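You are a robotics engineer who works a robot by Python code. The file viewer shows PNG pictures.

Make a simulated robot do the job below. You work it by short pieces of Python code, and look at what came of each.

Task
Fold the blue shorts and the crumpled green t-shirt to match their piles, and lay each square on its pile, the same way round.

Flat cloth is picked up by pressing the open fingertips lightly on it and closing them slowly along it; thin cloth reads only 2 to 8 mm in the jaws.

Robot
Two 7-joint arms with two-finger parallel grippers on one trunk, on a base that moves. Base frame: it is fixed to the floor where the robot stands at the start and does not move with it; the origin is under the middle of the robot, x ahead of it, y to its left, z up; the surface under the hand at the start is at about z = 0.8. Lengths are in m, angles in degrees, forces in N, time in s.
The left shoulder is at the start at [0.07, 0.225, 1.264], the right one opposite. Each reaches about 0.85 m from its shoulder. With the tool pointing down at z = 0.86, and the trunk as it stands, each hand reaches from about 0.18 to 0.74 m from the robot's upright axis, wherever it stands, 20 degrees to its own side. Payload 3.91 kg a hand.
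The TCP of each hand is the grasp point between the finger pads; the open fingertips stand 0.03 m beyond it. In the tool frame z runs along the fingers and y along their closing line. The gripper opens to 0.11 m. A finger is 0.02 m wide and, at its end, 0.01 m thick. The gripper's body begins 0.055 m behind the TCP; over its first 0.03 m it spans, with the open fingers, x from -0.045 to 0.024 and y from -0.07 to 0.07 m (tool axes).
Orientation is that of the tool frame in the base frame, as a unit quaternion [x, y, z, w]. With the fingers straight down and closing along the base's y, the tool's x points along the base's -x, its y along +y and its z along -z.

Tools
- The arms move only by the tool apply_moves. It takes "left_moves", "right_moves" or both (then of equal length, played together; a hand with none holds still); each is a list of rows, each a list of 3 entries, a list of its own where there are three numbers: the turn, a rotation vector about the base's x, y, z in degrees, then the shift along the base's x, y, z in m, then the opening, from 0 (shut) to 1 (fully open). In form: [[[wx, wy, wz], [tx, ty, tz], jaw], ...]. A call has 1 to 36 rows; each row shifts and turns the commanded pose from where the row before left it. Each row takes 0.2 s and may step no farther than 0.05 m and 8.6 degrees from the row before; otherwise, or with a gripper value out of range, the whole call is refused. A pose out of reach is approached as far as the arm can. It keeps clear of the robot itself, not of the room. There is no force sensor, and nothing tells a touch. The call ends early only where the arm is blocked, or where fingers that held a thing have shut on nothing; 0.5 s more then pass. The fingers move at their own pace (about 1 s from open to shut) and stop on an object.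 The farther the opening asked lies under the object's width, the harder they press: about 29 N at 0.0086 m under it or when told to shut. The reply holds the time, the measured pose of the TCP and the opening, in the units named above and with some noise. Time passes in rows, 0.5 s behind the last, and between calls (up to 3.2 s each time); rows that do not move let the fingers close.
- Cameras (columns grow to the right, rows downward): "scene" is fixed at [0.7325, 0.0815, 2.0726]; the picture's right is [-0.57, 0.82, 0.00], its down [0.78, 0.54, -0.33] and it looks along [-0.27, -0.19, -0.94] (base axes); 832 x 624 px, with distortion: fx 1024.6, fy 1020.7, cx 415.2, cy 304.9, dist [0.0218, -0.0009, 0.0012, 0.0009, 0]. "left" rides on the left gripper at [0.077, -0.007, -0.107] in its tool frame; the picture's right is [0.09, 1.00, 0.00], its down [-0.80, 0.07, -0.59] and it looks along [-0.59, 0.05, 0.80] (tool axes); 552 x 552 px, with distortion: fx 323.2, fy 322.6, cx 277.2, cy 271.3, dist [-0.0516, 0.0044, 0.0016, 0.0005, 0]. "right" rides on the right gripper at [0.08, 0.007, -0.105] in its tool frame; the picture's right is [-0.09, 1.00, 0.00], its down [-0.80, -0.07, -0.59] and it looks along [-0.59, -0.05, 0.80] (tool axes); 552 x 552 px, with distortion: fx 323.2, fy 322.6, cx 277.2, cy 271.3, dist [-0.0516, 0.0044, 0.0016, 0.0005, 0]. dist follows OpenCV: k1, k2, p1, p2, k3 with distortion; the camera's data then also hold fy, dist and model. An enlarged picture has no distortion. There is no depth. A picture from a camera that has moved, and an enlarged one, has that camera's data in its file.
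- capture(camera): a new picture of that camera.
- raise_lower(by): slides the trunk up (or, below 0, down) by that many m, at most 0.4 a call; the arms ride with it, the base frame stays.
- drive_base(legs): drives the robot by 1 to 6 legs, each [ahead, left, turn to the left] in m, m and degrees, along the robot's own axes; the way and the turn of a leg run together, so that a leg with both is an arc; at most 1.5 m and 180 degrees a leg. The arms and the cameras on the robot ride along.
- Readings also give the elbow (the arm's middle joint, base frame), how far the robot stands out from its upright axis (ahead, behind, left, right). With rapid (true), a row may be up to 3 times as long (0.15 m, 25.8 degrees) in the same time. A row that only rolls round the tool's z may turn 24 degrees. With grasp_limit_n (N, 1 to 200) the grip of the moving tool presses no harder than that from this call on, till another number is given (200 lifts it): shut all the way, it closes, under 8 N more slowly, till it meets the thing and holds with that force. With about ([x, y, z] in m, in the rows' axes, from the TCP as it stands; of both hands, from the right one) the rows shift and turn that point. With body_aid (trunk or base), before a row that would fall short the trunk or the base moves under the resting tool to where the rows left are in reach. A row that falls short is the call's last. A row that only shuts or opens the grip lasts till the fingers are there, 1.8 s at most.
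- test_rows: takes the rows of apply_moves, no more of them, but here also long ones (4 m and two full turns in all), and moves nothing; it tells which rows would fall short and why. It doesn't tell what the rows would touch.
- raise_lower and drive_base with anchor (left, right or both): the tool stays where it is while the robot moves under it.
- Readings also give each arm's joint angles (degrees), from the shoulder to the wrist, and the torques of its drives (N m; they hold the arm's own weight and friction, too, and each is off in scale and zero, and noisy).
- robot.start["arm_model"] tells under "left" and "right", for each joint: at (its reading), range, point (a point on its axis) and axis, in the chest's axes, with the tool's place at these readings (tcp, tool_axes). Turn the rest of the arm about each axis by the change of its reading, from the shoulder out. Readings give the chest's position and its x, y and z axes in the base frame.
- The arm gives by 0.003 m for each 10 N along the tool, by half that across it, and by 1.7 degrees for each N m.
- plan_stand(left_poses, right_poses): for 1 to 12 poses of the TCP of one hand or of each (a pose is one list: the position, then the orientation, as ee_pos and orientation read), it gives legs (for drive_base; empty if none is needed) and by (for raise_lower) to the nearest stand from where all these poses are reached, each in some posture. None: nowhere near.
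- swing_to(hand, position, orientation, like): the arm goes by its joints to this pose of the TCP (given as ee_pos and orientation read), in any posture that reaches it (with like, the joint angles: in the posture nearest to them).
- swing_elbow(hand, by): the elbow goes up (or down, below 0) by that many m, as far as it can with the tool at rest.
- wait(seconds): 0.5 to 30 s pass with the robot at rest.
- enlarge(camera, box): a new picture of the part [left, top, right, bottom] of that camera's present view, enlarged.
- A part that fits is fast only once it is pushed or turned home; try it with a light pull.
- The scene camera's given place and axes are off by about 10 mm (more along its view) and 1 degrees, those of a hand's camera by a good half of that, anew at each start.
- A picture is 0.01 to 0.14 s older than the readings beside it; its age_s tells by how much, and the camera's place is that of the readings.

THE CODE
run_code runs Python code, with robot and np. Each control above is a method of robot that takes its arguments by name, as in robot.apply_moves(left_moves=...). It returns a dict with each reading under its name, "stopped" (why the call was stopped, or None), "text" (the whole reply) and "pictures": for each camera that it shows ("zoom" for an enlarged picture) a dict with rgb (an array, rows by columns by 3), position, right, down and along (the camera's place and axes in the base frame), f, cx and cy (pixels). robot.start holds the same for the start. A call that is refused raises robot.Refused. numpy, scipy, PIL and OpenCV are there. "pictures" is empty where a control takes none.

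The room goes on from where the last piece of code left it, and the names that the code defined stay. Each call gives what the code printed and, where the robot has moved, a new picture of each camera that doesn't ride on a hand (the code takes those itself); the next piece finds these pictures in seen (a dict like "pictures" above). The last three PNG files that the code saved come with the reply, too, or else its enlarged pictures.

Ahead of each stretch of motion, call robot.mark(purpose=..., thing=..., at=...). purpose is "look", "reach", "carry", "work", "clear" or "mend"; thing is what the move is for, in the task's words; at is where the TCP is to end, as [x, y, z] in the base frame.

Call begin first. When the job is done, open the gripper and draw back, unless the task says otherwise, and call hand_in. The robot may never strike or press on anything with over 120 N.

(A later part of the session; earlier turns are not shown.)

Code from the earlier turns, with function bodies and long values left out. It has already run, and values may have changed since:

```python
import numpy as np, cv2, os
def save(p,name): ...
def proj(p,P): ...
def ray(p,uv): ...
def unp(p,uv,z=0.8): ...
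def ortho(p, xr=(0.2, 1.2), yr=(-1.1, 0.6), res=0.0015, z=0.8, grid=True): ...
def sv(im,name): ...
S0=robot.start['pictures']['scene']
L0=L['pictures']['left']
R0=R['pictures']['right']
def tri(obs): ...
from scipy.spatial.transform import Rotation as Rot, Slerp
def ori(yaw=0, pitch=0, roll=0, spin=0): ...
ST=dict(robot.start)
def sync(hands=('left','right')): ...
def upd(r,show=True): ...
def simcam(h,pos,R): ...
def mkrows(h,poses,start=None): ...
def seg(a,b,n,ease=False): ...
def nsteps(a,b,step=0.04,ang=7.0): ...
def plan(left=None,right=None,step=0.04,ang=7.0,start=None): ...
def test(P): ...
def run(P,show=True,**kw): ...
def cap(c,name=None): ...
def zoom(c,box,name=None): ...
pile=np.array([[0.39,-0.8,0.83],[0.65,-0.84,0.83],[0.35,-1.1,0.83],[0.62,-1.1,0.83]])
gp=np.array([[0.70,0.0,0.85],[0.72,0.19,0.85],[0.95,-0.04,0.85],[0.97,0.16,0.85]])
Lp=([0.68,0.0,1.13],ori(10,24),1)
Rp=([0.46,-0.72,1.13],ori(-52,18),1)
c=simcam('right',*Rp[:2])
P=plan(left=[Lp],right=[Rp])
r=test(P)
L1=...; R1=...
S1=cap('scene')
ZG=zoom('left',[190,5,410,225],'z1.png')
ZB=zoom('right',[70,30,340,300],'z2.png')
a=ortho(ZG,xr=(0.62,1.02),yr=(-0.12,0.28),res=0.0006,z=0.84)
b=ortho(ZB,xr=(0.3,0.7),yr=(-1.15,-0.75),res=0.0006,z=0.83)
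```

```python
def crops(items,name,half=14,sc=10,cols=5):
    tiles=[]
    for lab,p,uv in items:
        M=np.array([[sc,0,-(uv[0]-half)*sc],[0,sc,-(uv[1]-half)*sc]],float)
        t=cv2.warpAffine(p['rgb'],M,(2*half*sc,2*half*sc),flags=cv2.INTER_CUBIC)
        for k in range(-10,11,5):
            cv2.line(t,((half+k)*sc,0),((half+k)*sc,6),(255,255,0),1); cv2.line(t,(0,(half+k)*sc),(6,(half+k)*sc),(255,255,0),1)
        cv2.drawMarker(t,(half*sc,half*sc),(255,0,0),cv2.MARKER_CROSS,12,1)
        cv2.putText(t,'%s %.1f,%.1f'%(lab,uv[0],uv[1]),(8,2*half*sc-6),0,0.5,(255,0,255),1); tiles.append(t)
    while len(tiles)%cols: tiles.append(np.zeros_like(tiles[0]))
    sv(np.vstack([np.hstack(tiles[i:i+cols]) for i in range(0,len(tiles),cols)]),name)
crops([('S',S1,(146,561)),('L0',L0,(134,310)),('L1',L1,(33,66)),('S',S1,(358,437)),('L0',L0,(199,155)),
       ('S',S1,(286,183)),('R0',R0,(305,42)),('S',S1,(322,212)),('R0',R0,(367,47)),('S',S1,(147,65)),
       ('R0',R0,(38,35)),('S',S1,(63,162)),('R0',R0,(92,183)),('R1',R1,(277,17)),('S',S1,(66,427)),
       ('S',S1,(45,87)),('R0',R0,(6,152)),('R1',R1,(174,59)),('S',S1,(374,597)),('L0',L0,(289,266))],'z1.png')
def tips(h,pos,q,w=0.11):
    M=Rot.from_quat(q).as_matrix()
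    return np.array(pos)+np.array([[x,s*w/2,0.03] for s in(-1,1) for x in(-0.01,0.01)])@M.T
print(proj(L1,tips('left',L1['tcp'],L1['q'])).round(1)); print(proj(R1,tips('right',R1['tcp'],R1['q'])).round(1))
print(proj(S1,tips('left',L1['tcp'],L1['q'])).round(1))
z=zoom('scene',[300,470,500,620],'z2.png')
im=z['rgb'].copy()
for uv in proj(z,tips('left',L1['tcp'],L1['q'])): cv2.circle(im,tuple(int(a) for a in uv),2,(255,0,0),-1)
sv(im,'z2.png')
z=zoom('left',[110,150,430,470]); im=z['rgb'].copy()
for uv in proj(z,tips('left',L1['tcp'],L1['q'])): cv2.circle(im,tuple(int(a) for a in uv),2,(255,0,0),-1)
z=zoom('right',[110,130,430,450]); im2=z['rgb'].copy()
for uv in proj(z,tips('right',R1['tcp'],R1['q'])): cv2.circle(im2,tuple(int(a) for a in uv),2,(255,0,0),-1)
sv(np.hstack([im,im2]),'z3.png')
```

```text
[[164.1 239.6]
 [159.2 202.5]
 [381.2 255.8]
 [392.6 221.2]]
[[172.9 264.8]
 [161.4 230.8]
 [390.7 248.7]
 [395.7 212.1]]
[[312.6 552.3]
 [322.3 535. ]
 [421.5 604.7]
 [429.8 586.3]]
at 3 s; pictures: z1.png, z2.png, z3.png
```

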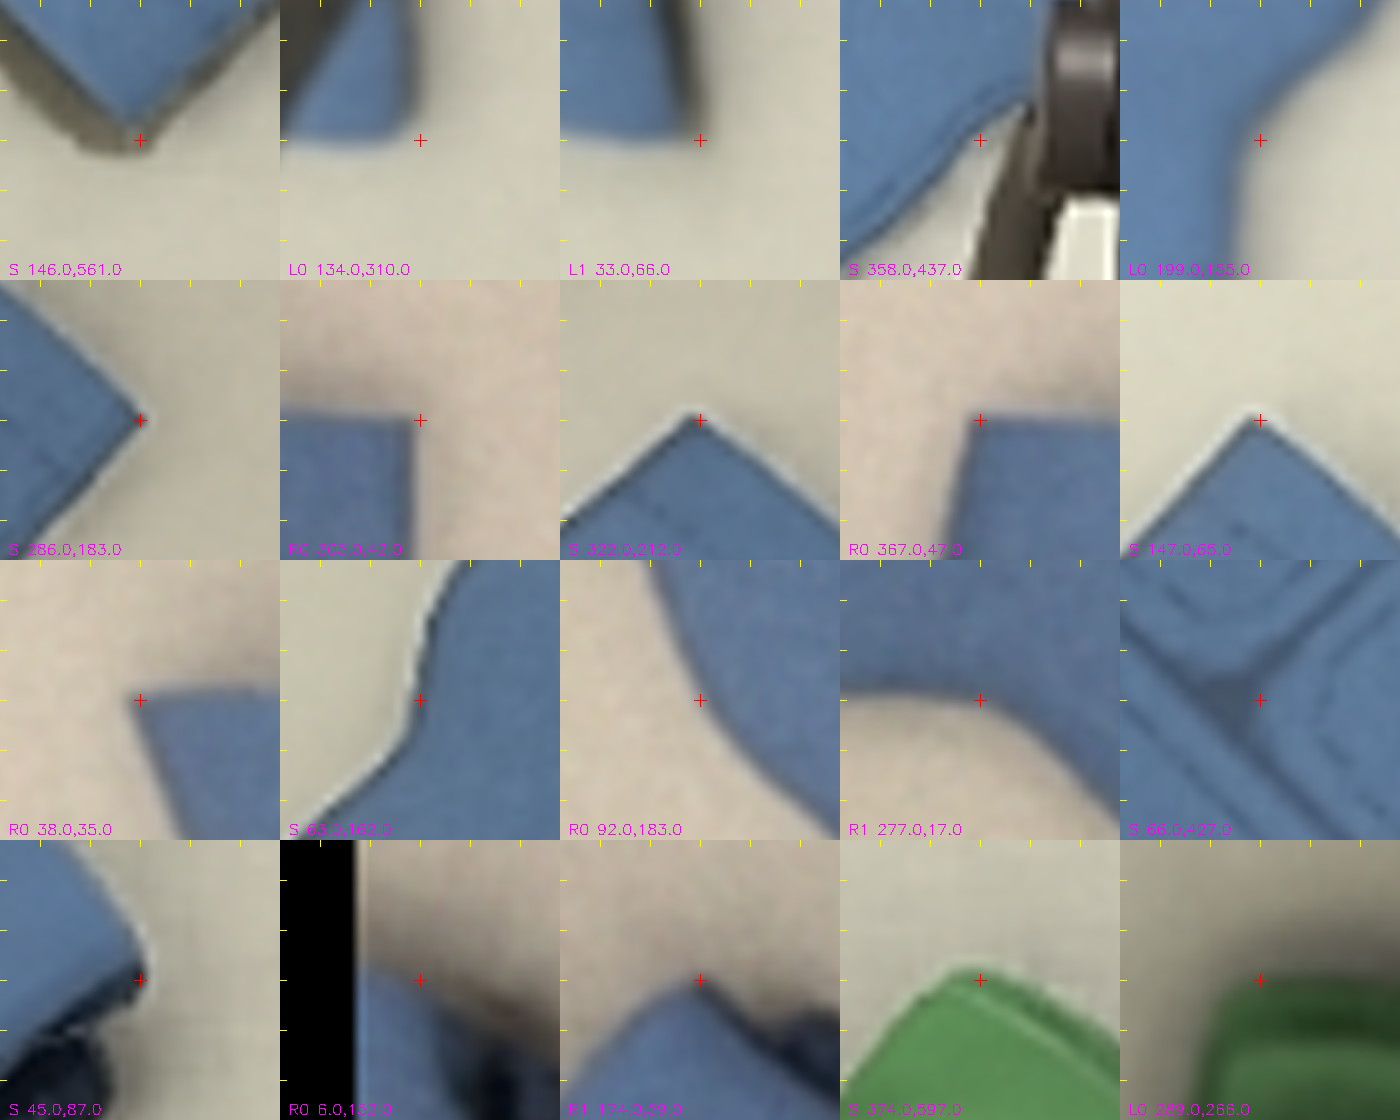

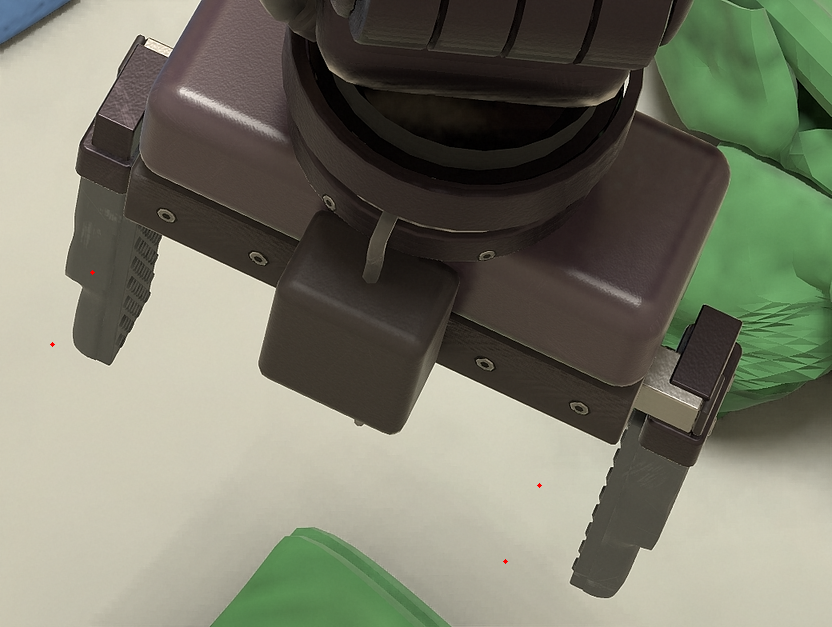

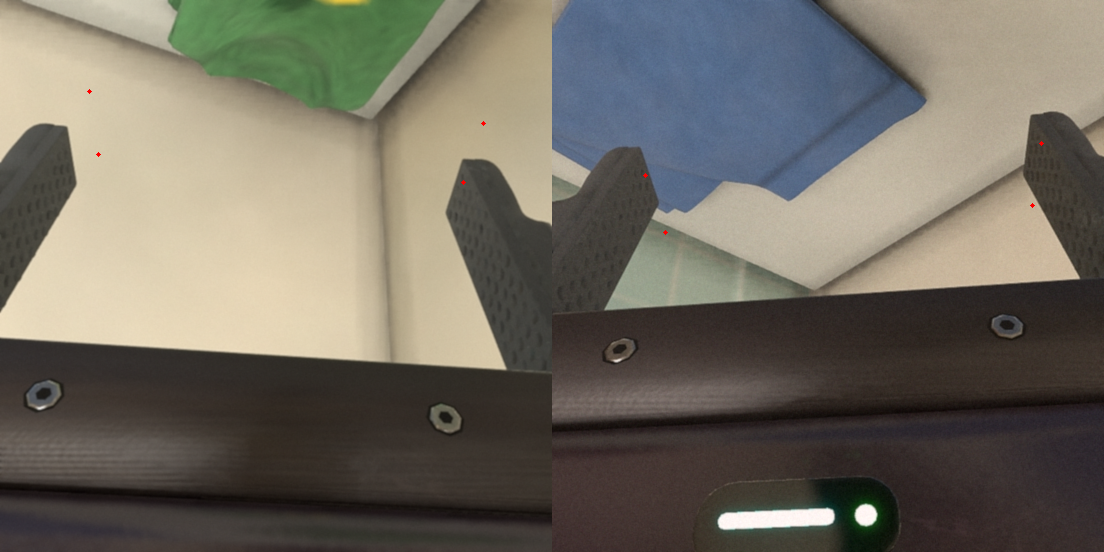

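```python
from scipy.optimize import least_squares
ZS=zoom('scene',[300,470,500,620]); ZL=zoom('left',[110,150,430,470]); ZR=zoom('right',[110,130,430,450])
S0['cam']='scene'
for p,h in((L0,'left'),(R0,'right')):
    p['cam']=h; p['tcp']=np.array(robot.start[h+'_ee_pos']); p['q']=np.array(robot.start[h+'_orientation'])
CAL={'scene':np.zeros(6),'left':np.zeros(6),'right':np.zeros(6)}
def fix(p,cal=None):
    if p.get('fixed') and cal is None: return p
    c=(cal or CAL)[p['cam']]; A=np.stack([p['right'],p['down'],p['along']],1)
    U,_,Vt=np.linalg.svd(A); A=U@Vt
    B=A@Rot.from_rotvec(c[3:]).as_matrix(); q=dict(p)
    q.update(position=p['position']+A@c[:3],right=B[:,0],down=B[:,1],along=B[:,2],fixed=True); return q
def toolpt(tcp,q,x): return np.array(tcp)+Rot.from_quat(q).apply(x)
# world points: name -> (observations, height above table or None)
WP={'wl':([(S1,(145.3,560.0)),(L0,(133,310.5)),(L1,(32,66.3))],0.006),
 'nl':([(S0,(358.5,434.8)),(L0,(197.2,154))],0.003),
 'h1':([(S1,(286.3,183)),(R0,(304.6,41.7))],0.004),
 'h2':([(S1,(321.3,211.4)),(R0,(366,46.5))],0.004),
 'h3':([(S1,(146.3,64.8)),(R0,(36.8,34.2))],0.004),
 'nr':([(S1,(62,165)),(R0,(93.5,185.5)),(R1,(278,17))],0.003),
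 'cr':([(S1,(207,291.5)),(R0,(315.5,205.5))],0.003),
 'bp':([(S1,(45.3,86)),(R0,(6.5,154.5)),(R1,(174,59))],None),
 'gp':([(S1,(372,597)),(L0,(289,283)),(L1,(256,36))],None)}
TP=[(ZL,(67,126),(0.01,-0.055,0.03)),(ZL,(76,183),(-0.01,-0.055,0.03)),(ZL,(463,160),(0.01,0.055,0.03)),(ZL,(446,213),(-0.01,0.055,0.03)),
    (ZR,(87,147),(0.01,-0.055,0.03)),(ZR,(106,203),(-0.01,-0.055,0.03)),(ZR,(478,115),(0.01,0.055,0.03)),(ZR,(471,174),(-0.01,0.055,0.03))]
SC=[(ZL,(44,394),0,-1),(ZL,(445,418),0,1),(ZR,(68,349),0,-1),(ZR,(455,326),0,1),(L1,(35,373),1,-1),(L1,(461,399),1,1),(R1,(60,339),1,-1),(R1,(472,314),1,1)]
SP=[(ZS,(110,364),toolpt(L1['tcp'],L1['q'],(-0.01,-0.055,0.03))),(ZS,(571,584),toolpt(L1['tcp'],L1['q'],(-0.01,0.055,0.03)))]
ZT=0.8; ZTsig=0.01; ZT0=0.8
def ba(verbose=True):
    global CAL,ZT,XP
    names=list(WP)
    x0=np.concatenate([CAL['scene'],CAL['left'],CAL['right'],[ZT,0.024,0.026,0.047,-0.055]]+[unp(fix(WP[n][0][0][0]),[WP[n][0][0][1]],0.81)[0] for n in names])
    def res(x,rep=False):
        cal={'scene':x[:6],'left':x[6:12],'right':x[12:18]}; zt=x[18]; out=[]; cache={}
        def F(p):
            if id(p) not in cache: cache[id(p)]=fix(p,cal)
            return cache[id(p)]
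        out+=list(x[:3]/[0.01,0.01,0.02])+list(x[3:6]/0.0175)
        for k in(6,12): out+=list(x[k:k+3]/0.006)+list(x[k+3:k+6]/0.01)
        out.append((zt-ZT0)/ZTsig); out+=list((x[19:23]-[0.024,0.026,0.047,-0.055])/[0.003,0.02,0.02,0.01])
        for i,n in enumerate(names):
            X=x[23+3*i:26+3*i]; es=[]
            for p,uv in WP[n][0]:
                e=proj(F(p),X)-uv; es.append(e.round(1).tolist()); out+=list(e/(1.0 if WP[n][1] is not None else 2.0)/max(1,p['f']/(1024 if p['cam']=='scene' else 323))**0.7)
            if WP[n][1] is not None: out.append((X[2]-zt-WP[n][1])/0.002)
            if rep: print(n,X.round(4),es)
        for p,uv,t in TP:
            e=proj(F(p),toolpt(p['tcp'],p['q'],t))-uv; out+=list(e/2.5)
            if rep: print('tip',e.round(1),end=' ')
        for p,uv,k,s in SC:
            e=proj(F(p),toolpt(p['tcp'],p['q'],(x[19],s*x[20+k],x[22])))-uv; out+=list(e/2)
            if rep: print('scr',e.round(1),end=' ')
        for p,uv,X in SP:
            e=proj(F(p),X)-uv; out+=list(e/(p['f']/1024))
            if rep: print('sp',e.round(1),end=' ')
        return np.nan_to_num(np.array(out),nan=100)
    s=least_squares(res,x0,loss='soft_l1',f_scale=1.5,x_scale=0.01); x=s.x
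    CAL={'scene':x[:6],'left':x[6:12],'right':x[12:18]}; ZT=x[18]
    XP={n:x[23+3*i:26+3*i] for i,n in enumerate(names)}
    if verbose: res(x,True)
    C=np.linalg.inv(s.jac.T@s.jac)
    print('\nZT',ZT.round(4),'+-',np.sqrt(C[18,18]).round(4),x[19:23].round(4))
    for k in CAL: print(k,CAL[k][:3].round(4),np.degrees(CAL[k][3:]).round(2))
ba()
ims=[ortho(fix(p),xr=(0.15,1.1),yr=(-1.25,0.35),z=ZT+0.003) for p in(S1,L0,R0,L1,R1)]
def bl(im): 
    i=im.astype(int); return ((i[...,2]-i[...,0])>25).astype(np.uint8)
o=ims[0].copy()
for im,c in zip(ims[1:],[(255,0,0),(255,255,0),(255,0,255),(0,255,255)]):
    o[cv2.Canny(bl(im)*255,50,150)>0]=c
sv(o,'z1.png')
```

```text
wl [ 0.8283 -0.2738  0.8043] [[-0.2, 0.6], [0.5, -0.7], [-0.4, -0.2]]
nl [ 0.5532 -0.1502  0.7989] [[0.4, -0.8], [-0.0, 0.9]]
h1 [ 0.3196 -0.4398  0.801 ] [[0.6, -0.2], [-0.2, 0.3]]
h2 [ 0.3282 -0.3743  0.8009] [[-0.1, -0.0], [0.1, -0.0]]
h3 [ 0.2831 -0.7226  0.8016] [[-0.0, 1.3], [-0.4, -0.3]]
nr [ 0.4716 -0.7223  0.7985] [[-0.3, -1.9], [9.3, 10.2], [-1.4, -0.2]]
cr [ 0.5099 -0.431   0.8009] [[-0.0, 0.4], [-0.2, -0.4]]
bp [ 0.3962 -0.8093  0.8215] [[-0.6, -0.2], [-1.0, -1.2], [1.9, -0.5]]
gp [ 0.7092 -0.0166  0.8518] [[-0.5, 0.6], [-0.2, 1.7], [0.4, -1.4]]
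tip [-0.5 -1.2] tip [0.7 2.8] tip [-0.1 -2.2] tip [-1.5  1.5] tip [-0.4 -3.4] tip [ 0.5 -0.1] tip [ 0.9 -1. ] tip [-0.8  3.5] scr [0.1 0.1] scr [ 0.5 -0.2] scr [-0.  -0.2] scr [-0.3  0.9] scr [ 0.  -0.3] scr [-0.2  0.1] scr [ 0.3 -1.5] scr [0.7 0.5] sp [6.2 3.3] sp [-6.2 -2.7] 
ZT 0.7971 +- 0.0026 [ 0.0248  0.0245  0.0447 -0.0628]
scene [ 0.0016  0.001  -0.012 ] [ 0.5  -0.79  0.38]
left [ 0.0068 -0.0081  0.0009] [ 0.51 -0.21 -0.32]
right [ 0.0019  0.0077 -0.0016] [-0.39  0.22 -0.38]
at 3 s; pictures: z1.png
```

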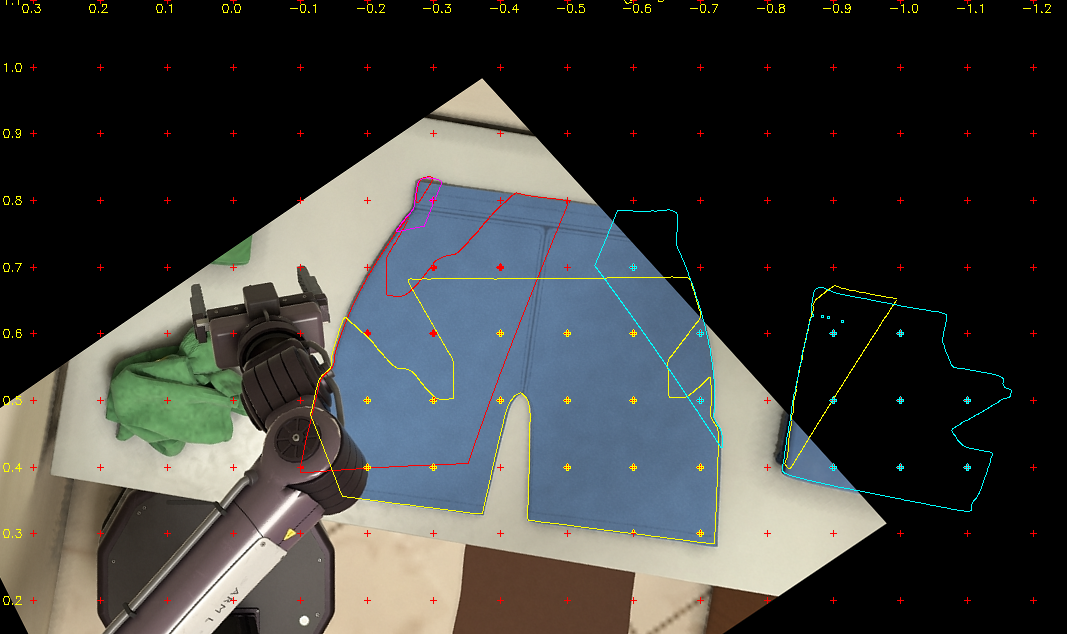

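```python
WP['nr']=([(S1,(62,165)),(R1,(278,17))],0.003)
TP=[(p,uv,(t[0]*0.93,np.sign(t[1])*0.0562,t[2])) for p,uv,t in TP]
SP=[(ZS,(110,364),toolpt(L1['tcp'],L1['q'],(-0.0093,-0.0562,0.03))),(ZS,(571,584),toolpt(L1['tcp'],L1['q'],(-0.0093,0.0562,0.03)))]
ba()
e=unp(fix(S1),[[717,517],[360,197],[230,85],[135,2]],ZT); print(e.round(3))
TH=-np.degrees(np.arctan2(e[0,0]-e[3,0],e[0,1]-e[3,1])); print('table heading',TH)
c_,s_=np.cos(np.radians(TH)),np.sin(np.radians(TH))
def W(u,v,z=0.0): return np.array([c_*u-s_*v,s_*u+c_*v,z])
def T(P):
    P=np.asarray(P,float); return np.stack([c_*P[...,0]+s_*P[...,1],-s_*P[...,0]+c_*P[...,1],P[...,2]],-1)
def tmap(p,ur=(0.25,1.05),vr=(-1.15,0.4),res=0.0012,z=None,grid=0.1):
    p=fix(p); z=ZT+0.003 if z is None else z
    us=np.arange(ur[1],ur[0],-res); vs=np.arange(vr[1],vr[0],-res)
    U,V=np.meshgrid(us,vs,indexing='ij')
    uv=proj(p,np.stack([c_*U-s_*V,s_*U+c_*V,np.full_like(U,z)],-1)); uv=np.nan_to_num(uv,nan=-10).astype(np.float32)
    im=cv2.remap(p['rgb'],uv[...,0],uv[...,1],cv2.INTER_CUBIC).copy()
    if grid:
        gu=np.arange(np.ceil(ur[0]/grid-1e-6)*grid,ur[1]+1e-6,grid); gv=np.arange(np.ceil(vr[0]/grid-1e-6)*grid,vr[1]+1e-6,grid)
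        for u in gu:
            r=int(round((ur[1]-u)/res))
            for v in gv: cv2.drawMarker(im,(int(round((vr[1]-v)/res)),r),(255,0,0),cv2.MARKER_CROSS,7,1)
            cv2.putText(im,'%.2f'%u,(2,r+4),0,0.4,(255,0,255),1)
        for v in gv: cv2.putText(im,'%.2f'%v,(int(round((vr[1]-v)/res))-16,12),0,0.4,(255,0,255),1)
    return im
def pt(p,uv,z=None): return T(unp(fix(p),np.array(uv,float).reshape(-1,2),ZT+0.003 if z is None else z)).round(4)
def tr(obs):
    X,e=tri([(fix(p),np.array(uv,float)) for p,uv in obs]); return T(X).round(4),[a.tolist() for a in e]
print('table',T(e).round(3),pt(L1,[[326,217],[0,114],[520,5]],ZT),pt(R1,[[260,298],[0,185],[552,126]],ZT))
print('shorts',{n:T(XP[n]).round(3) for n in XP})
print('waist right',pt(R1,[[484,125],[467,108]]),'waist mid',pt(S1,[[63,427]]),'hem left',pt(R0,[[551,63]]))
print('blue top far-left',tr([(R0,(63,310)),(R1,(328,186))]))
print('yellow',tr([(L0,(332,326.5)),(L1,(307,124))]))
print('green top near right',tr([(L0,(287,286)),(L1,(255,40))]))
print('door',pt(S1,[[176,37],[220,2]],0.0))
sv(tmap(S1),'z1.png')
```

```text
wl [ 0.8257 -0.2731  0.8066] [[-0.2, 0.3], [0.3, -1.0], [-0.2, 0.1]]
nl [ 0.5512 -0.1494  0.8015] [[0.2, -0.8], [0.2, 0.8]]
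h1 [ 0.3167 -0.4387  0.8033] [[0.5, -0.3], [-0.1, 0.4]]
h2 [ 0.3257 -0.3732  0.8033] [[-0.2, -0.0], [0.1, -0.1]]
h3 [ 0.2787 -0.722   0.8037] [[0.1, 0.5], [-0.3, -0.1]]
nr [ 0.471  -0.7174  0.8024] [[-0.0, -0.1], [0.0, -0.0]]
cr [ 0.5072 -0.4306  0.8028] [[-0.4, 0.1], [0.2, -0.3]]
bp [ 0.3926 -0.8062  0.8254] [[0.1, -0.6], [0.6, -0.0], [-0.1, 0.3]]
gp [ 0.7073 -0.0164  0.8527] [[-0.6, 0.2], [-0.4, 1.1], [0.7, -0.8]]
tip [-1.2  0.8] tip [-0.9 -0.3] tip [-0.5 -0.1] tip [-0.4 -1.3] tip [-0.3  0.6] tip [-0.9 -1.3] tip [0.5 0.9] tip [-0.   0.1] scr [0.2 0.2] scr [ 0.6 -0.1] scr [-0.1  0.7] scr [-0.5 -0. ] scr [ 0.  -0.2] scr [-0.3  0.1] scr [ 0.6 -0.6] scr [ 0.8 -0.5] sp [1.9 2. ] sp [-1.5 -0.7] 
ZT 0.7995 +- 0.0025 [ 0.0238  0.0254  0.0464 -0.0638]
scene [-0.0024  0.0016 -0.0149] [ 0.61 -0.52  0.39]
left [ 0.0067 -0.0075 -0.0019] [ 0.59 -0.12 -0.33]
right [ 0.0024  0.0091 -0.0044] [-0.03  0.04 -0.1 ]
[[ 0.387  0.276  0.8  ]
 [ 0.276 -0.343  0.8  ]
 [ 0.235 -0.603  0.8  ]
 [ 0.201 -0.809  0.8  ]]
table heading -9.71174372698477
table [[ 0.335  0.338  0.8  ]
 [ 0.33  -0.291  0.8  ]
 [ 0.334 -0.555  0.8  ]
 [ 0.335 -0.763  0.8  ]] [[ 0.9527  0.3348  0.7995]
 [ 0.9613 -0.1904  0.7995]
 [ 0.5787  0.3332  0.7995]] [[ 0.9524 -1.0856  0.7995]
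 [ 0.4017 -1.0896  0.7995]
 [ 0.9585 -0.4506  0.7995]]
shorts {'wl': array([ 0.86 , -0.13 ,  0.807]), 'nl': array([ 0.569, -0.054,  0.802]), 'h1': array([ 0.386, -0.379,  0.803]), 'h2': array([ 0.384, -0.313,  0.803]), 'h3': array([ 0.397, -0.665,  0.804]), 'nr': array([ 0.585, -0.628,  0.802]), 'cr': array([ 0.573, -0.339,  0.803]), 'bp': array([ 0.523, -0.728,  0.825]), 'gp': array([0.7  , 0.103, 0.853])}
waist right [[ 0.8809 -0.5218  0.8025]
 [ 0.8382 -0.5288  0.8025]] waist mid [[ 0.8241 -0.3334  0.8025]] hem left [[ 0.3749 -0.1013  0.8025]]
blue top far-left (array([ 0.7759, -0.7271,  0.836 ]), [[1.0, 1.2], [-1.6, -0.5]])
yellow (array([0.7613, 0.191 , 0.8559]), [[-0.6, 0.1], [0.8, 0.0]])
green top near right (array([0.7063, 0.1031, 0.8493]), [[0.3, -0.1], [-0.4, 0.0]])
door [[ 0.0964 -1.2192  0.    ]
 [-0.0438 -1.2169  0.    ]]
at 3 s; pictures: z1.png
```

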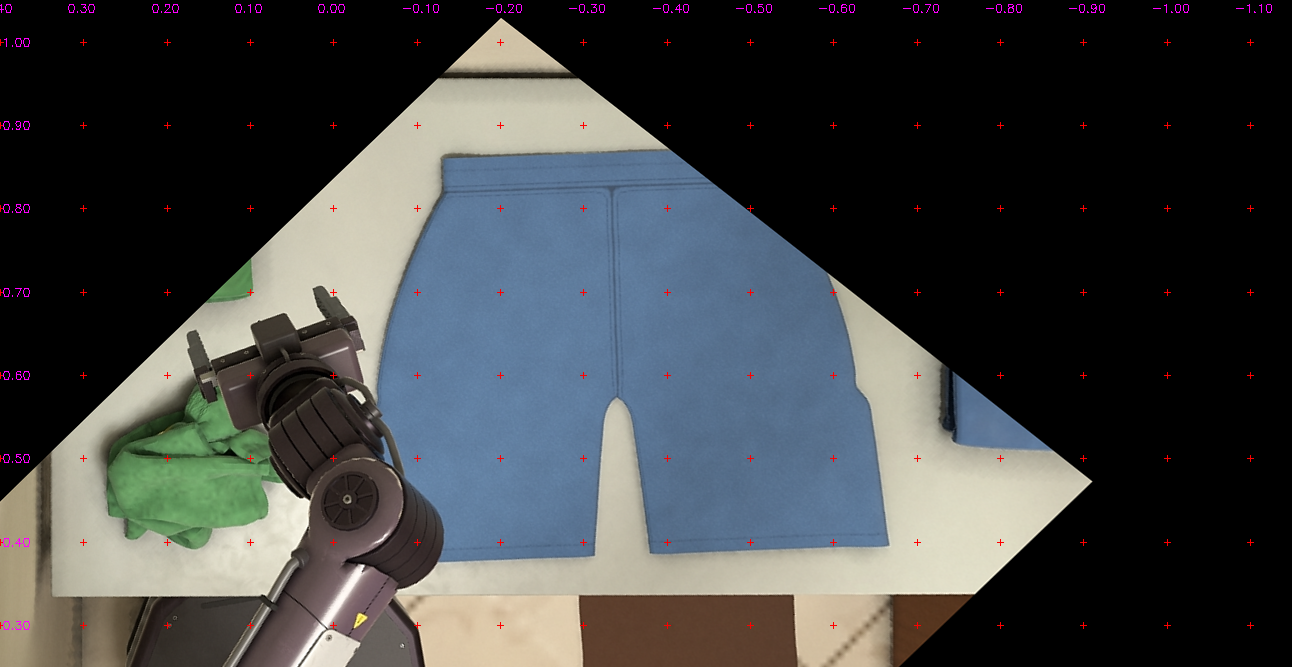

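```python
ZG=zoom('left',[190,5,410,225]); ZB=zoom('right',[70,30,340,300])
a=tmap(ZG,ur=(0.62,1.02),vr=(0.0,0.4),res=0.0006,z=0.855,grid=0.05)
b=tmap(ZB,ur=(0.45,0.85),vr=(-1.1,-0.7),res=0.0006,z=0.832,grid=0.05)
sv(np.hstack([a,b]),'z1.png')
print('leg corners',pt(ZB,[[246,459]],0.822),pt(ZB,[[225,461]],0.806), 'top',pt(ZB,[[221,71],[524,331],[367,446],[33,347]],0.832))
z=zoom('left',[235,5,315,85]); z2=zoom('left',[330,60,410,140]); sv(np.hstack([z['rgb'],z2['rgb']]),'z2.png')
z=zoom('left',[195,120,285,210]); z2=zoom('scene',[340,580,420,624]); 
sv(np.hstack([z['rgb'],cv2.resize(z2['rgb'],(int(552*z2['rgb'].shape[1]/z2['rgb'].shape[0]),552))]),'z3.png')
```

```text
leg corners [[ 0.7075 -1.0212  0.822 ]] [[ 0.7014 -1.0573  0.806 ]] top [[ 0.5234 -0.7247  0.832 ]
 [ 0.7827 -0.7291  0.832 ]
 [ 0.7778 -0.9174  0.832 ]
 [ 0.5085 -0.9946  0.832 ]]
at 3 s; pictures: z1.png, z2.png, z3.png
```

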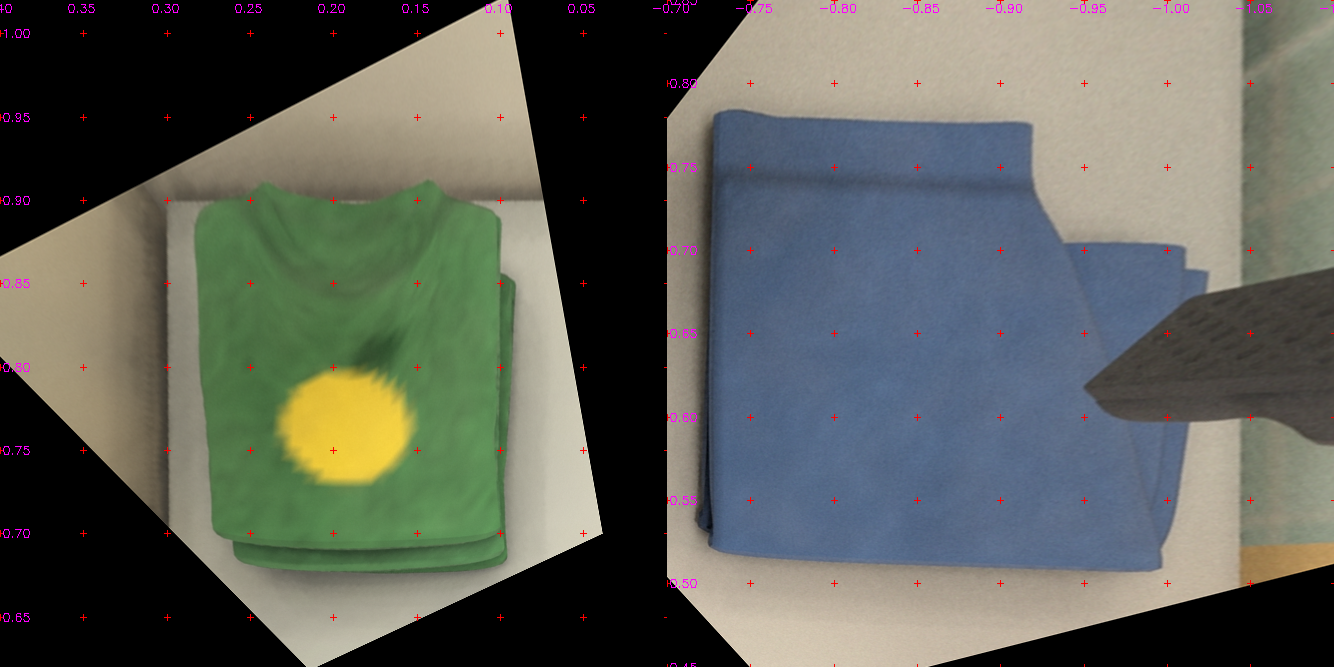

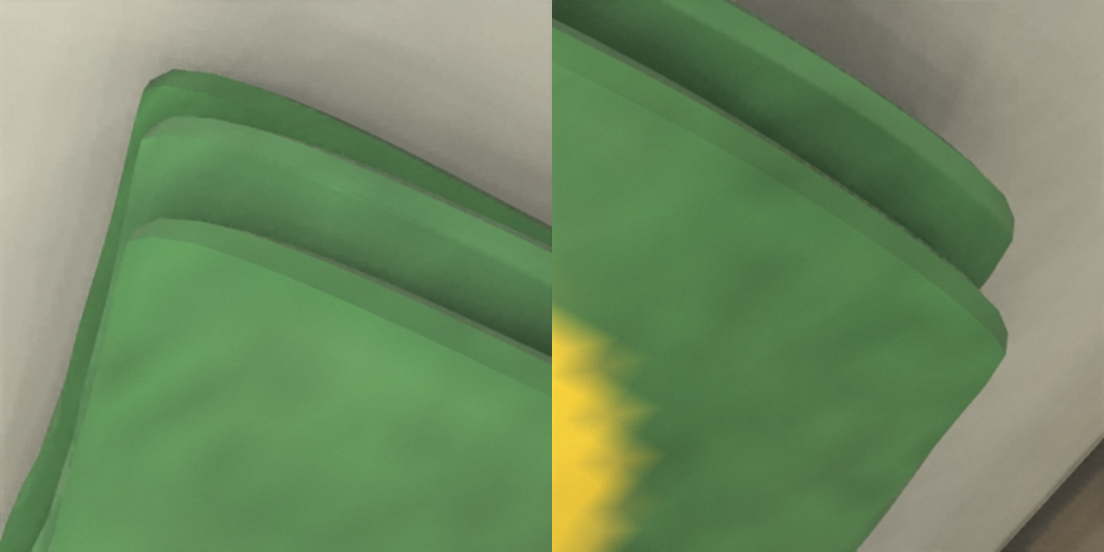

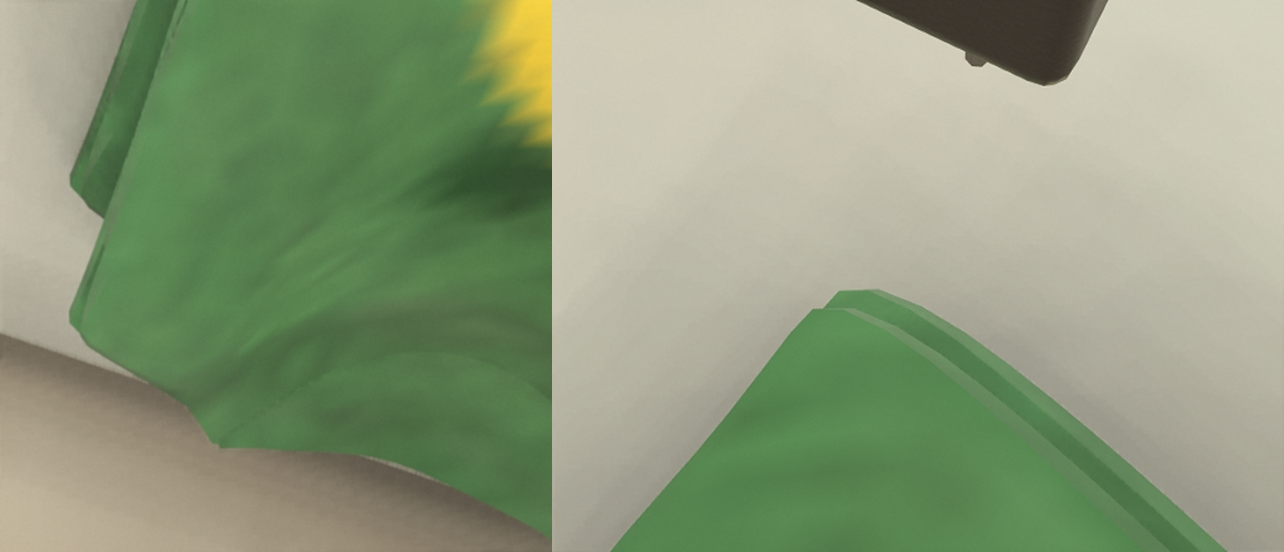

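```python
AM=robot.start['arm_model']
def fk(h,q):
    m=AM[h]; R=np.eye(3); t=np.zeros(3); pts=[]; axs=[]
    for i in range(7):
        p=np.array(m['point'][i]); a=np.array(m['axis'][i]); a/=np.linalg.norm(a)
        pts.append(R@p+t); axs.append(R@a)
        Ri=Rot.from_rotvec(a*np.radians(q[i]-m['at'][i])).as_matrix()
        t=R@(p-Ri@p)+t; R=R@Ri
    return R@np.array(m['tcp'])+t,R@np.array(m['tool_axes']).T,np.array(pts),np.array(axs)
def chest(base=None,z=None):
    if base is None: return np.array(ST['chest position']),np.array(ST['chest axes']).T
    Rz=Rot.from_euler('z',base[2],degrees=True).as_matrix()
    return np.array([base[0],base[1],z])+Rz@[0.005,-0.003,0],Rz
for h in('left','right'):
    c,A=chest(); p,R,pts,_=fk(h,ST[h+'_joint angles']); print(h,(c+A@p).round(4),ST[h+'_ee_pos'],(c+A@pts[3]).round(3),ST[h+'_elbow'])
def OT(yaw=0,pitch=0,roll=0,spin=0): return ori(yaw+TH,pitch,roll,spin)
def stand(u,v,hd): p=W(u,v); return [p[0],p[1],hd+TH]
def virt(pose,base,dz=0):
    # a pose as seen from another stand, put where it would be from the present stand
    b=ST['robot x, y, heading']; Rz=Rot.from_euler('z',b[2]-base[2],degrees=True)
    return (Rz.apply(np.array(pose[0])-[base[0],base[1],dz])+[b[0],b[1],0],Rz*pose[1],pose[2])
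def vtest(left=None,right=None,base=None,dz=0):
    P={h:[virt(p,base,dz) if base else p for p in w] for h,w in(('left',left),('right',right)) if w is not None}
    r=robot.test_rows(**{h+'_moves':mkrows(h,P[h]) for h in P}); return r['text']
for (u,v,hd,dz,pit) in[(0.03,-0.12,-25,-0.05,30),(0.03,-0.12,-25,-0.1,30),(0.03,-0.15,-30,-0.05,25),(0.03,-0.15,-30,0,30),(0.03,-0.2,-25,-0.05,25),(0.03,-0.2,-15,-0.08,30)]:
    b=stand(u,v,hd)
    Lw=[(W(0.80,-0.16,0.92),OT(-5,pit),.4),(W(0.84,-0.155,0.83),OT(-5,pit),.4),(W(0.84,-0.2,0.93),OT(-5,pit),0),(W(0.85,-0.28,0.97),OT(-5,pit),0)]
    Rw=[(W(0.39,-0.06,0.92),OT(0,0),.4),(W(0.39,-0.055,0.83),OT(0,0),.4),(W(0.39,-0.14,0.98),OT(0,0),0),(W(0.39,-0.27,1.05),OT(0,0),0)]
    print((u,v,hd,dz,pit),vtest(Lw,Rw,b,dz))
```

```text
left [0.6739 0.0034 1.1335] [0.6782, 0.0013, 1.1308] [0.343 0.171 1.38 ] [0.342, 0.172, 1.38]
right [ 0.4541 -0.7166  1.1355] [0.4583, -0.7191, 1.1314] [ 0.163 -0.479  1.396] [0.163, -0.479, 1.396]
(0.03, -0.12, -25, -0.05, 30) right hand would fall short: row 1, 2, 3, 4 (row 1: joint 5, 7 at its end (1 is at the shoulder); short by 0.471 m and 38.0 degrees; another posture of the arm reaches the last pose; with body_aid the robot looks for a place from which the rows are in reach)
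(0.03, -0.12, -25, -0.1, 30) right hand would fall short: row 1, 2, 3, 4 (row 1: joint 5, 7 at its end (1 is at the shoulder); short by 0.468 m and 39.0 degrees; another posture of the arm reaches the last pose; with body_aid the robot looks for a place from which the rows are in reach)
(0.03, -0.15, -30, -0.05, 25) right hand would fall short: row 1, 2, 3, 4 (row 1: joint 5, 7 at its end (1 is at the shoulder); short by 0.538 m and 45.0 degrees; the last pose is in reach with the trunk moved by 0.05 m; with body_aid the robot looks for a place from which the rows are in reach)
(0.03, -0.15, -30, 0, 30) right hand would fall short: row 1, 2, 3, 4 (row 1: joint 5, 7 at its end (1 is at the shoulder); short by 0.538 m and 44.0 degrees; another posture of the arm reaches the last pose; with body_aid the robot looks for a place from which the rows are in reach)
(0.03, -0.2, -25, -0.05, 25) right hand would fall short: row 1, 2, 3, 4 (row 1: joint 5, 7 at its end (1 is at the shoulder); short by 0.582 m and 44.0 degrees; the last pose is in reach with the trunk moved by 0.1 m; with body_aid the robot looks for a place from which the rows are in reach)
(0.03, -0.2, -15, -0.08, 30) right hand would fall short: row 1, 2, 3, 4 (row 1: joint 5, 7 at its end (1 is at the shoulder); short by 0.53 m and 38.0 degrees; another posture of the arm reaches the last pose; with body_aid the robot looks for a place from which the rows are in reach)
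at 3 s; pictures: scene
```

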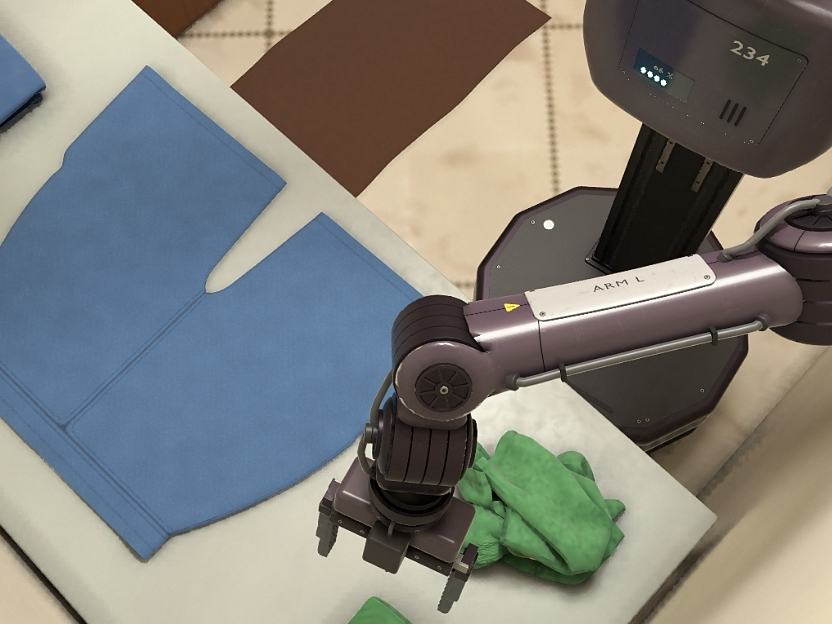

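```python
def ik(h,pose,q0,base=None,z=None,iters=60,center=0.02):
    c,A=chest(base,z); pt_=A.T@(np.array(pose[0])-c); Rt=A.T@pose[1].as_matrix()
    lim=np.array(AM[h]['range']); lo=lim[:,0]+2; hi=lim[:,1]-2; q=np.array(q0,float)
    mid=lim.mean(1); half=(lim[:,1]-lim[:,0])/2
    for it in range(iters):
        p,R,pts,axs=fk(h,q)
        e=np.concatenate([pt_-p,0.2*Rot.from_matrix(Rt@R.T).as_rotvec()])
        if np.linalg.norm(e)<3e-4 and it>3: break
        J=np.vstack([np.cross(axs,p-pts).T,0.2*axs.T]); free=np.ones(7,bool)
        for _ in range(3):
            Jf=J*free; Ji=Jf.T@np.linalg.inv(Jf@Jf.T+1e-4*np.eye(6))
            g=-center*((q-mid)/half)**5*free*(it<iters//2)
            dq=np.degrees(Ji@e+(np.eye(7)-Ji@Jf)@g); dq*=min(1,12/max(1e-9,np.abs(dq).max()))
            bad=((q+dq<lo)&(q<=lo+1e-6))|((q+dq>hi)&(q>=hi-1e-6))
            if not bad.any(): break
            free&=~bad
        q=np.clip(q+dq,lo,hi)
    p,R,pts,axs=fk(h,q)
    return q,np.linalg.norm(pt_-p),np.degrees(Rot.from_matrix(Rt@R.T).magnitude()),(c+np.vstack([pts,p])@A.T)
def follow(h,poses,q0=None,base=None,z=None,verbose=True,start=None):
    q=np.array(ST[h+'_joint angles'] if q0 is None else q0); out=[]
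    c,A=chest(base,z); p,R,_,_=fk(h,q); cur=(c+A@p,Rot.from_matrix(A@R),1)
    for w in poses:
        worst=0
        for s in seg(cur,w,nsteps(cur,w,0.06,12)):
            q,ep,er,pts=ik(h,s,q,base,z,iters=20); worst=max(worst,ep+er/300)
        cur=w; out.append((q,pts))
        if verbose: print('  ',h,T(w[0]).round(2),'err %.3f %.1f worst %.3f'%(ep,er,worst),q.round(),'elb',T(pts[3]).round(2),'j5',T(pts[4]).round(2))
    return out
for (u,v,hd,dz,pit) in[(0.03,-0.15,-25,-0.05,30)]:
    b=stand(u,v,hd)
    Lw=[(W(0.80,-0.16,0.92),OT(-5,pit),.4),(W(0.84,-0.155,0.83),OT(-5,pit),.4),(W(0.84,-0.2,0.93),OT(-5,pit),0),(W(0.85,-0.28,0.97),OT(-5,pit),0)]
    follow('left',Lw,base=b,z=1.264+dz)
    for yaw in(0,30,90,180):
        print('yaw',yaw)
        Rw=[(W(0.42,-0.5,1.0),OT(yaw/2-20,0),.4),(W(0.39,-0.06,0.92),OT(yaw,0),.4),(W(0.39,-0.055,0.83),OT(yaw,0),.4),(W(0.39,-0.14,0.98),OT(yaw,0),0),(W(0.39,-0.27,1.05),OT(yaw,0),0)]
        follow('right',Rw,base=b,z=1.264+dz); print(vtest([Lw[0]]+Lw,Rw,b,dz))
```

```text
left [ 0.8  -0.16  0.92] err 0.000 0.0 worst 0.000 [ 100.   33. -124.   64.  -50.   -5.  146.] elb [0.49 0.05 1.25] j5 [ 0.67 -0.15  1.15]
   left [ 0.84 -0.16  0.83] err 0.000 0.0 worst 0.000 [  84.   22. -124.   38.  -40.    2.  138.] elb [ 0.49 -0.01  1.17] j5 [ 0.71 -0.14  1.06]
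   left [ 0.84 -0.2   0.93] err 0.000 0.0 worst 0.000 [  94.   20. -119.   40.  -52.    2.  138.] elb [ 0.49 -0.02  1.22] j5 [ 0.71 -0.19  1.16]
   left [ 0.85 -0.28  0.97] err 0.006 0.9 worst 0.008 [  88.   -5. -145.    7.  -50.   31.  148.] elb [ 0.44 -0.13  1.19] j5 [ 0.69 -0.28  1.17]
yaw 0
   right [ 0.42 -0.5   1.  ] err 0.007 2.6 worst 0.016 [-64. 145.  64. 100. -73.  19. 148.] elb [ 0.14 -0.62  1.32] j5 [ 0.39 -0.49  1.26]
   right [ 0.39 -0.06  0.92] err 0.213 35.5 worst 0.332 [-64. 145.  67. 134. -34.   9. 170.] elb [ 0.14 -0.62  1.32] j5 [ 0.26 -0.38  1.23]
   right [ 0.39 -0.05  0.83] err 0.263 34.1 worst 0.376 [-64. 145.  58. 135. -30.   7. 170.] elb [ 0.14 -0.63  1.32] j5 [ 0.26 -0.4   1.2 ]
   right [ 0.39 -0.14  0.98] err 0.133 32.0 worst 0.328 [-64. 145.  71. 134. -41.   8. 170.] elb [ 0.14 -0.62  1.32] j5 [ 0.26 -0.38  1.24]
   right [ 0.39 -0.27  1.05] err 0.056 19.0 worst 0.196 [-64. 145.  81. 125. -63.  18. 162.] elb [ 0.14 -0.62  1.33] j5 [ 0.29 -0.38  1.3 ]
right hand would fall short: row 1, 2, 3, 4, 5 (row 1: joint 1, 2 at its end (1 is at the shoulder); short by 0.005 m and 1.0 degrees; another posture of the arm reaches the last pose; with body_aid the robot looks for a place from which the rows are in reach)
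yaw 30
   right [ 0.42 -0.5   1.  ] err 0.007 2.6 worst 0.016 [-64. 145.  64. 100. -73.  19. 133.] elb [ 0.14 -0.62  1.32] j5 [ 0.39 -0.49  1.26]
   right [ 0.39 -0.06  0.92] err 0.202 41.8 worst 0.342 [-64. 145.  57. 132. -21.   9. 128.] elb [ 0.14 -0.63  1.32] j5 [ 0.27 -0.4   1.19]
   right [ 0.39 -0.05  0.83] err 0.249 40.1 worst 0.383 [-64. 145.  47. 135. -16.  -0. 123.] elb [ 0.14 -0.63  1.32] j5 [ 0.25 -0.42  1.15]
   right [ 0.39 -0.14  0.98] err 0.134 32.2 worst 0.336 [-64. 145.  73. 137. -43.   2. 141.] elb [ 0.14 -0.62  1.32] j5 [ 0.25 -0.37  1.25]
   right [ 0.39 -0.27  1.05] err 0.056 19.0 worst 0.196 [-64. 145.  81. 125. -63.  18. 132.] elb [ 0.14 -0.62  1.33] j5 [ 0.29 -0.38  1.3 ]
right hand would fall short: row 1, 2, 3, 4, 5 (row 1: joint 1, 2 at its end (1 is at the shoulder); short by 0.005 m and 1.0 degrees; another posture of the arm reaches the last pose; with body_aid the robot looks for a place from which the rows are in reach)
yaw 90
   right [ 0.42 -0.5   1.  ] err 0.007 2.6 worst 0.016 [-64. 145.  64. 100. -73.  19. 103.] elb [ 0.14 -0.62  1.32] j5 [ 0.39 -0.49  1.26]
   right [ 0.39 -0.06  0.92] err 0.202 41.7 worst 0.341 [-64. 145.  57. 132. -22.   8.  68.] elb [ 0.14 -0.63  1.32] j5 [ 0.27 -0.4   1.19]
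   right [ 0.39 -0.05  0.83] err 0.249 40.1 worst 0.383 [-64. 145.  47. 135. -16.  -0.  63.] elb [ 0.14 -0.63  1.32] j5 [ 0.25 -0.42  1.15]
   right [ 0.39 -0.14  0.98] err 0.135 32.3 worst 0.336 [-64. 145.  73. 137. -43.   1.  81.] elb [ 0.14 -0.62  1.32] j5 [ 0.25 -0.37  1.25]
   right [ 0.39 -0.27  1.05] err 0.056 19.0 worst 0.196 [-64. 145.  81. 125. -63.  18.  72.] elb [ 0.14 -0.62  1.33] j5 [ 0.29 -0.38  1.3 ]
right hand would fall short: row 1, 2, 3, 4, 5 (row 1: joint 1, 2 at its end (1 is at the shoulder); short by 0.004 m and 1.0 degrees; another posture of the arm reaches the last pose; with body_aid the robot looks for a place from which the rows are in reach)
yaw 180
   right [ 0.42 -0.5   1.  ] err 0.007 2.6 worst 0.015 [-64. 145.  64. 100. -73.  19.  58.] elb [ 0.14 -0.62  1.32] j5 [ 0.39 -0.49  1.26]
   right [ 0.39 -0.06  0.92] err 0.212 36.4 worst 0.334 [-64. 145.  67. 140. -35.  -4. -12.] elb [ 0.14 -0.62  1.32] j5 [ 0.24 -0.37  1.22]
   right [ 0.39 -0.05  0.83] err 0.258 34.8 worst 0.374 [-64. 145.  55. 138. -27.  -5. -20.] elb [ 0.14 -0.63  1.32] j5 [ 0.24 -0.39  1.18]
   right [ 0.39 -0.14  0.98] err 0.135 32.3 worst 0.327 [-64. 145.  73. 137. -43.   2.  -9.] elb [ 0.14 -0.62  1.32] j5 [ 0.25 -0.37  1.25]
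   right [ 0.39 -0.27  1.05] err 0.056 19.0 worst 0.196 [-64. 145.  81. 125. -63.  18. -18.] elb [ 0.14 -0.62  1.33] j5 [ 0.29 -0.38  1.3 ]
right hand would fall short: row 1, 2, 3, 4, 5 (row 1: joint 1, 2 at its end (1 is at the shoulder); short by 0.004 m and 1.0 degrees; another posture of the arm reaches the last pose; with body_aid the robot looks for a place from which the rows are in reach)
at 3 s; pictures: scene
```

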